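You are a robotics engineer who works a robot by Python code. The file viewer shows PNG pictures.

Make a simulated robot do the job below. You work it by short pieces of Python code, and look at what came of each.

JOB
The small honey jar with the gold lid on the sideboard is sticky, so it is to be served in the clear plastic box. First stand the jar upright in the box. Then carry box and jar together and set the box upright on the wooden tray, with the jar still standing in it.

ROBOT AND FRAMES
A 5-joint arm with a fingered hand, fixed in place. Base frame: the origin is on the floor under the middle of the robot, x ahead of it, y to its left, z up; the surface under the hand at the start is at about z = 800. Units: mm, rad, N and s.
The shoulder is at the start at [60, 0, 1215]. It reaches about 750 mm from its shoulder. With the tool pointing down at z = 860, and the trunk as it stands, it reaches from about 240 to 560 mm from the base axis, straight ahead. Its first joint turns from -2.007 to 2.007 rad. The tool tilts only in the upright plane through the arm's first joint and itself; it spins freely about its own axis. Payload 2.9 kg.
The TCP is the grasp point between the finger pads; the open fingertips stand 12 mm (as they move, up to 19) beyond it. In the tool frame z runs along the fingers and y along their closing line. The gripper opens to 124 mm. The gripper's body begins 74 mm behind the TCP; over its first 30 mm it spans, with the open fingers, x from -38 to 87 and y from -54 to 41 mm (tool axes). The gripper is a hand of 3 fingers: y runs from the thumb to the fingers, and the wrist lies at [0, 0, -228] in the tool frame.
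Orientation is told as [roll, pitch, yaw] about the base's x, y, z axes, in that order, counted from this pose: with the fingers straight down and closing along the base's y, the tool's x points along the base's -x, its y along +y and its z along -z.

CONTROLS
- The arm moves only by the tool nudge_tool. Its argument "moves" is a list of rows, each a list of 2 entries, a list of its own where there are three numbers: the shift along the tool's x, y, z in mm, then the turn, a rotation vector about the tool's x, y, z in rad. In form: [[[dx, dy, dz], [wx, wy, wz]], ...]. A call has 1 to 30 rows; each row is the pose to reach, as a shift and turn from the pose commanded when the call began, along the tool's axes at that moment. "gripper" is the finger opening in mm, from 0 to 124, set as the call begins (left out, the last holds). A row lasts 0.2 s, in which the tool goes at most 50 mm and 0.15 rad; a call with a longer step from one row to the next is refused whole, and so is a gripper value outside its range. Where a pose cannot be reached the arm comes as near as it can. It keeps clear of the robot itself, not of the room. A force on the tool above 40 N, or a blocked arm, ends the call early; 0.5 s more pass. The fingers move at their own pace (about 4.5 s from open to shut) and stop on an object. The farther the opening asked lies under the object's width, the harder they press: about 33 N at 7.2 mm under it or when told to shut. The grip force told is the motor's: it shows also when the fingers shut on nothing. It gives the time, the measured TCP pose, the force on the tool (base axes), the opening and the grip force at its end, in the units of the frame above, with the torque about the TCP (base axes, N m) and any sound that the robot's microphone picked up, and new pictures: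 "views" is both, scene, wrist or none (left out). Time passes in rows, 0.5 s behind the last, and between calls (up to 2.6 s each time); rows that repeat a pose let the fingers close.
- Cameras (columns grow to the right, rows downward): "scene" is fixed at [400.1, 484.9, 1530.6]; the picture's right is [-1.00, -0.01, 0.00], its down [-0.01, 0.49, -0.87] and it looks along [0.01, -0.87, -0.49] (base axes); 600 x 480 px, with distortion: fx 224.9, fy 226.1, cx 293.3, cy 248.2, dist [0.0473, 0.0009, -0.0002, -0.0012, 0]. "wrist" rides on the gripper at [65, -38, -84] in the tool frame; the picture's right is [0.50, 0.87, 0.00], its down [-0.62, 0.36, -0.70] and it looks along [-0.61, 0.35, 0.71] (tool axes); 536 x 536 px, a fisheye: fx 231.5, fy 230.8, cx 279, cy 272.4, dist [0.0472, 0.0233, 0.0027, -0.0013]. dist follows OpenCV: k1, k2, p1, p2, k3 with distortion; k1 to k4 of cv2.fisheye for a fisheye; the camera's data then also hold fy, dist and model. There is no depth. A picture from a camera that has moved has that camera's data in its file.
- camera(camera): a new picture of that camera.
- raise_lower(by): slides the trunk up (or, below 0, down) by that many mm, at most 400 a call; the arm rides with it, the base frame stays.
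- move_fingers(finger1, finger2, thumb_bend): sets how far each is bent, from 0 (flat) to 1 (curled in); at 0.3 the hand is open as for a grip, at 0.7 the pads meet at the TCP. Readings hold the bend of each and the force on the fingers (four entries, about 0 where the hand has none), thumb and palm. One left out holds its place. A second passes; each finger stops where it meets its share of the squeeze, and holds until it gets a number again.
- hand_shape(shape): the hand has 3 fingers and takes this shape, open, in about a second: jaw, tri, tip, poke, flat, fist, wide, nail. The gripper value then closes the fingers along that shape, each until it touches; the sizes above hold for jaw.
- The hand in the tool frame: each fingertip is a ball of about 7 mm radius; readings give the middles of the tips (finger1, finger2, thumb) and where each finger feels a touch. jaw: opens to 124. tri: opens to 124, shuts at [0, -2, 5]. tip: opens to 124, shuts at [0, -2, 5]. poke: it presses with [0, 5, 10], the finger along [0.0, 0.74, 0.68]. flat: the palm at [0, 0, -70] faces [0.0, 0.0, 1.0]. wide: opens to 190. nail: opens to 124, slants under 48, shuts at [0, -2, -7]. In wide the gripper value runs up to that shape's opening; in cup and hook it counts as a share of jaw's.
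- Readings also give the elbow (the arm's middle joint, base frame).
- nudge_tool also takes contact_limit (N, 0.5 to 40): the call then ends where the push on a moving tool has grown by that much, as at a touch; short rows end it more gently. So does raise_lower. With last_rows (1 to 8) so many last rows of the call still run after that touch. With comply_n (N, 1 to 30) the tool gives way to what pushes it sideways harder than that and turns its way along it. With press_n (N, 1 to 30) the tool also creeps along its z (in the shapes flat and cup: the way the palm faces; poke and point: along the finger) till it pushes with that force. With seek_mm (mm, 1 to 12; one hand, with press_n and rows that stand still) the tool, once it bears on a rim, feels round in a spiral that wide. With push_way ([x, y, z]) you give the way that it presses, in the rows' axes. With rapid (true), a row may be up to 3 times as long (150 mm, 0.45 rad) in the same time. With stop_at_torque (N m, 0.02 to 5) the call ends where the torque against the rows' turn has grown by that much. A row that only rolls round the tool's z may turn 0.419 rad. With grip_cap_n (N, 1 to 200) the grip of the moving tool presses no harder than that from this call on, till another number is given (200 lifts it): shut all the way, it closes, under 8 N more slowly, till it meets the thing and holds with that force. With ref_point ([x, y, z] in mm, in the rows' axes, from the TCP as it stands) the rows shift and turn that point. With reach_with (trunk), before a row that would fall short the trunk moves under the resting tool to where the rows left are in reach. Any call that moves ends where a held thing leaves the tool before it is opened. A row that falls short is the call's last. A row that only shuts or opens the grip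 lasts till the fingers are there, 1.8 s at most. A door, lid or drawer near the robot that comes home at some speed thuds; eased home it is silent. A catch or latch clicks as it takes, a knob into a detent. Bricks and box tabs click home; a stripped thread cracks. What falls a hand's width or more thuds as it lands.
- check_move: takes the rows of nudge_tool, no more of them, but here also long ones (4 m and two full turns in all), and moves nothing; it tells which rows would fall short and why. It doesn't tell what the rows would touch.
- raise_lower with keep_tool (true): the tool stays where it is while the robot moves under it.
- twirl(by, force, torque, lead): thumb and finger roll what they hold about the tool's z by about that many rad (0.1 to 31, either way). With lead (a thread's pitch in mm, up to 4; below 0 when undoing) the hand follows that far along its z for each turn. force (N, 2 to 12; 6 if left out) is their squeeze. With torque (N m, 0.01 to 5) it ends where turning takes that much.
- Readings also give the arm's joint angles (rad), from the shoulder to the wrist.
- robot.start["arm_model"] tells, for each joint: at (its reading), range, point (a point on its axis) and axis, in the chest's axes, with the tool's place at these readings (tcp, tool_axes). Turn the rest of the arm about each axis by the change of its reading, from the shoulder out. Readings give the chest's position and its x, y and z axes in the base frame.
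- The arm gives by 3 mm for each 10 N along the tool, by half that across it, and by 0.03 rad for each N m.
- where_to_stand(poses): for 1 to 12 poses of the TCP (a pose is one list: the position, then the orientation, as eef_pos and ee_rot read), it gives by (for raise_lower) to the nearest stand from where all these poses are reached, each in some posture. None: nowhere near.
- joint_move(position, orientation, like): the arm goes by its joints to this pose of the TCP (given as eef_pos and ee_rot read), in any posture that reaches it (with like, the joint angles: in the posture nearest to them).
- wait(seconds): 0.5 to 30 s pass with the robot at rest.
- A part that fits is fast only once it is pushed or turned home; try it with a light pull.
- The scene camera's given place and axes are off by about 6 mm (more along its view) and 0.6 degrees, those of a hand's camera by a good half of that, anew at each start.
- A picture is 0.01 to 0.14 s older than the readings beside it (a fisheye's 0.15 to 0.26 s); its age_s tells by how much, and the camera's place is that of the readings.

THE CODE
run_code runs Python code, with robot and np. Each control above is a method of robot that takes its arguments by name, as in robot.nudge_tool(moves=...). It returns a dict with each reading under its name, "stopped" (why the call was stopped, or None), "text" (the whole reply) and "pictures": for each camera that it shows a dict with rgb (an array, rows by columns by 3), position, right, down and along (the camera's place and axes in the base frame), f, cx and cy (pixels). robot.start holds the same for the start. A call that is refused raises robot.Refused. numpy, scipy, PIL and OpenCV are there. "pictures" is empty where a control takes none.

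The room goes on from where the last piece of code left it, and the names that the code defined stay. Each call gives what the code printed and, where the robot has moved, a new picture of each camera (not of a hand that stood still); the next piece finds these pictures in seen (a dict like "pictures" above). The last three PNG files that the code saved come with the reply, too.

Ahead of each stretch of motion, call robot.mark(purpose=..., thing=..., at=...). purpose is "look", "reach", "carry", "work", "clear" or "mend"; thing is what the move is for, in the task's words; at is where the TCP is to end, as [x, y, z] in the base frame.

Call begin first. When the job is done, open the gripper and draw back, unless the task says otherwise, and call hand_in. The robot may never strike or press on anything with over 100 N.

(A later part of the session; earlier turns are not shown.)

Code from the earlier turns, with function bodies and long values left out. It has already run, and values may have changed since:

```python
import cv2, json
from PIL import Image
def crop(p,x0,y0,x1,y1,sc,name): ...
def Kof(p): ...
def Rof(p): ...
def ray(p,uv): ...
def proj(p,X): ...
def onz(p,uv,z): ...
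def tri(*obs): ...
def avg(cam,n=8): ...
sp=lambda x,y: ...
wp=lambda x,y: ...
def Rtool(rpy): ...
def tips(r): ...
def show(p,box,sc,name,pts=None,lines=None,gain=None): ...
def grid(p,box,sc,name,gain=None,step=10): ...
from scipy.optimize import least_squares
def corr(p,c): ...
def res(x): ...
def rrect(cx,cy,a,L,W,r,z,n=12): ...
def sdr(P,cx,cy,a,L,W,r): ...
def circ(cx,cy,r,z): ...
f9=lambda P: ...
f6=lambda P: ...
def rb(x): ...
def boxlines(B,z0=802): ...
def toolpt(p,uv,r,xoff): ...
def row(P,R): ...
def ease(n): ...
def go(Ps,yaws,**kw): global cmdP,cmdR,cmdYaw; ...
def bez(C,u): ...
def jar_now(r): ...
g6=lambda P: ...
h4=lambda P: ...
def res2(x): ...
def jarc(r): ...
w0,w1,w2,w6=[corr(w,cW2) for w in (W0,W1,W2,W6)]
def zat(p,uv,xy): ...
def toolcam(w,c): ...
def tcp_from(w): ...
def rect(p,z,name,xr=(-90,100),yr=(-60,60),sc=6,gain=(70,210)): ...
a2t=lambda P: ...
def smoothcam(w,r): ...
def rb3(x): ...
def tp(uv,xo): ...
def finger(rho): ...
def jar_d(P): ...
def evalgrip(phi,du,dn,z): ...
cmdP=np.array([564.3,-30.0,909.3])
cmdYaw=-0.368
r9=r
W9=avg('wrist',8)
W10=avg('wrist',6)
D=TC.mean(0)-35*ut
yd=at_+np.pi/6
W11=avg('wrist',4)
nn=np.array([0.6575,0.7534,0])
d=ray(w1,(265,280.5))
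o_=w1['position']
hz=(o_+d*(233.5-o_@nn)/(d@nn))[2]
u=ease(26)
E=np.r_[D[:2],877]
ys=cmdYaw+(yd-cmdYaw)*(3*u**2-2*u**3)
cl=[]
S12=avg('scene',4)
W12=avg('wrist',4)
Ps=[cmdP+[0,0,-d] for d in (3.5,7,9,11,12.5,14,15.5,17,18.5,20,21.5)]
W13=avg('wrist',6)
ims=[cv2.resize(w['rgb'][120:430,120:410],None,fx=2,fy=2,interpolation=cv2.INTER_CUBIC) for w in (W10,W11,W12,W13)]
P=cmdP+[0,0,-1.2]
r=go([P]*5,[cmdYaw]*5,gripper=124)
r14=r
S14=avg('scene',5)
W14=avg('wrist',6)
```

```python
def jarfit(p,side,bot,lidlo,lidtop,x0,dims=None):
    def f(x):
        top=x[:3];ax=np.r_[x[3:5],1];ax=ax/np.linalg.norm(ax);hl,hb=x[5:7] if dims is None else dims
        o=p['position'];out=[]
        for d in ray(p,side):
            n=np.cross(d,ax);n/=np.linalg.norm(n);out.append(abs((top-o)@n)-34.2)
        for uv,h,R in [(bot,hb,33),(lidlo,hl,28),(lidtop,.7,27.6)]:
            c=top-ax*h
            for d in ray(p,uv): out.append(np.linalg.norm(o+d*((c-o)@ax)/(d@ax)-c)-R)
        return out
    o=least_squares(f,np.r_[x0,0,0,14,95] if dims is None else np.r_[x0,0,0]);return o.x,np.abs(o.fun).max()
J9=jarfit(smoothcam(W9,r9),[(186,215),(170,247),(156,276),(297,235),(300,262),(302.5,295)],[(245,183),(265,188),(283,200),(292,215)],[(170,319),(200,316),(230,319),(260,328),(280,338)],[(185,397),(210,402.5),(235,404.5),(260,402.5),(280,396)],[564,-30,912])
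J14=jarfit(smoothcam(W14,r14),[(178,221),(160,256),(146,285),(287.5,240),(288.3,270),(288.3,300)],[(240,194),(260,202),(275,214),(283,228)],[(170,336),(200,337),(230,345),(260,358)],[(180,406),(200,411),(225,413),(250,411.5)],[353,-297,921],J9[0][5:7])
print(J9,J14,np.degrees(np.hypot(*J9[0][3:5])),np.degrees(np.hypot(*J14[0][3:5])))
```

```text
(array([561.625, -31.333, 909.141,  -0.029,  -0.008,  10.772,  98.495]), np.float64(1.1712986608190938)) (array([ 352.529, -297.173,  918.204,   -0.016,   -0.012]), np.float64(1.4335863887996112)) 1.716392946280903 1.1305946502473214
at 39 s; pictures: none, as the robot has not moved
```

```python
robot.mark(purpose='clear',thing='clear plastic box with the jar',at=(cmdP+[0,0,160]).round().tolist())
u=ease(10)
r=go([cmdP+[0,0,160*a] for a in u],[cmdYaw]*10)
Wa=avg('wrist',4)
r=robot.wait(seconds=2)
r15=r;S15=avg('scene',6);W15=avg('wrist',4)
ims=[cv2.resize(w['rgb'][100:290,150:340],None,fx=3.2,fy=3.2,interpolation=cv2.INTER_CUBIC) for w in (Wa,W15)]
Image.fromarray(np.clip(np.hstack(ims)*1.3,0,255).astype(np.uint8)).save('m.png')
g=lambda w:cv2.cvtColor(w['rgb'][160:250,195:285],cv2.COLOR_RGB2GRAY).astype(np.float32)
print('shift',cv2.phaseCorrelate(g(Wa),g(W15)))
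grid(S15,(230,230,370,370),8,'s.png',gain=(0,170))
```

```text
time: 40.9
eef_pos: [326.5, -273.9, 1020.6]
ee_rot: [0.003, 0.003, -0.19]
wrist_force: [-0.5, -0.7, -0.7]
ft_torque: [0.01, 0.0, -0.01]
grip_width: 122.5
gripper_force: 0.1
shape: jaw
bend: [0.31, 0.29, 0.31]
finger forces: [0.1, 0.1, 0.0, 0.0, 0.1, 0.0]
fingertips: [[59.2, 34.1, 5.1], [-59.7, 35.4, 4.2], [-0.7, -67.3, 4.7]]
joint angles: [0.798, 0.534, 0.0, 1.642, 0.0, 0.969, -2.178]
elbow: [182.8, -126.7, 1348.6]
joints allow a turn about the tool's z of: [5.061, -0.698]
trunk travel left (down, up): [-656.0, 334.0]
chest position: [0.1, 0.2, 1114.7]
chest axes: [[1.0, 0.0, -0.0003], [0.0, 1.0, 0.0], [0.0003, 0.0, 1.0]]
shift ((-0.04124584026647682, -0.08148799856176936), 1.0253354058442292)
at 43 s; pictures: scene, wrist, m.png, s.png
```

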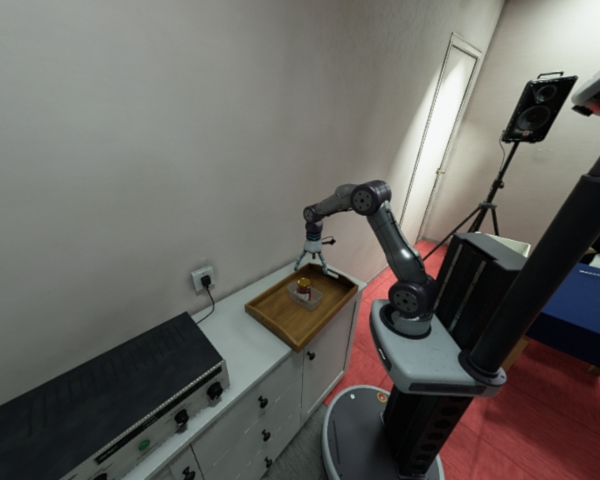

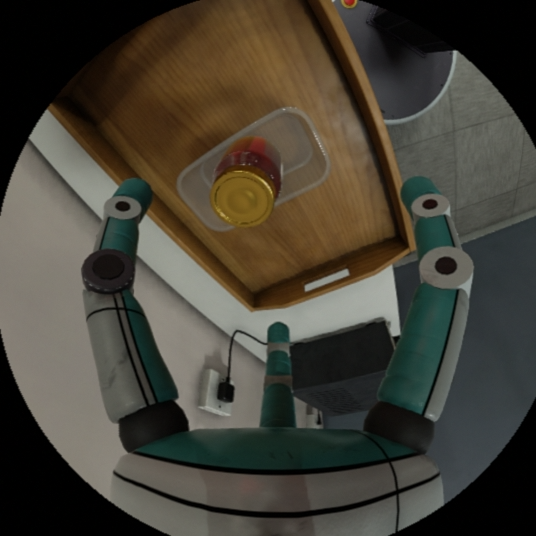

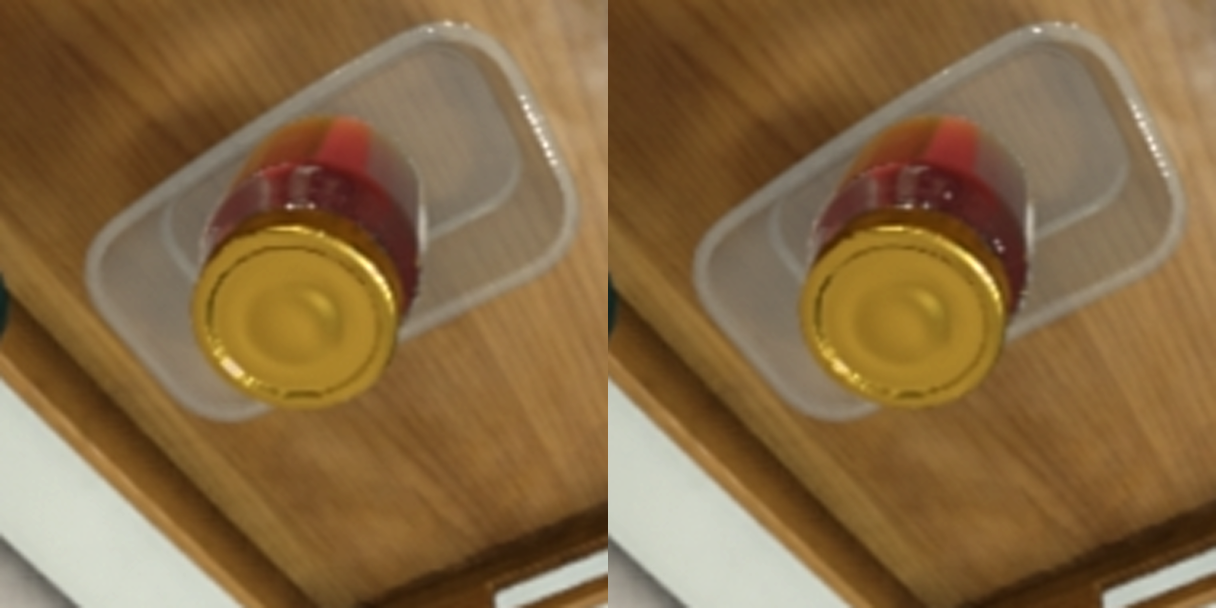

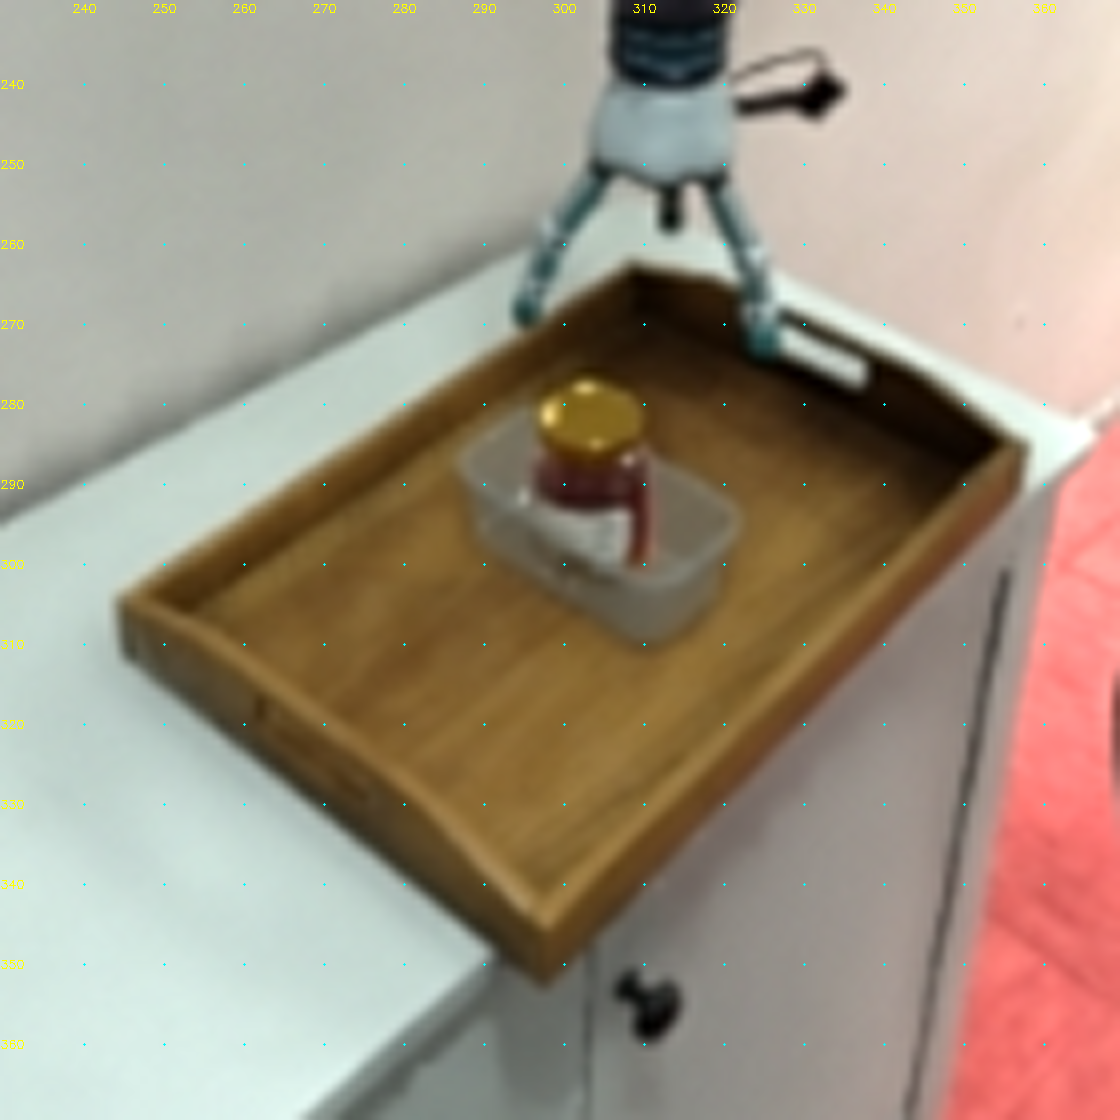

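Request:
hand_in()

```text
Handed in.
```

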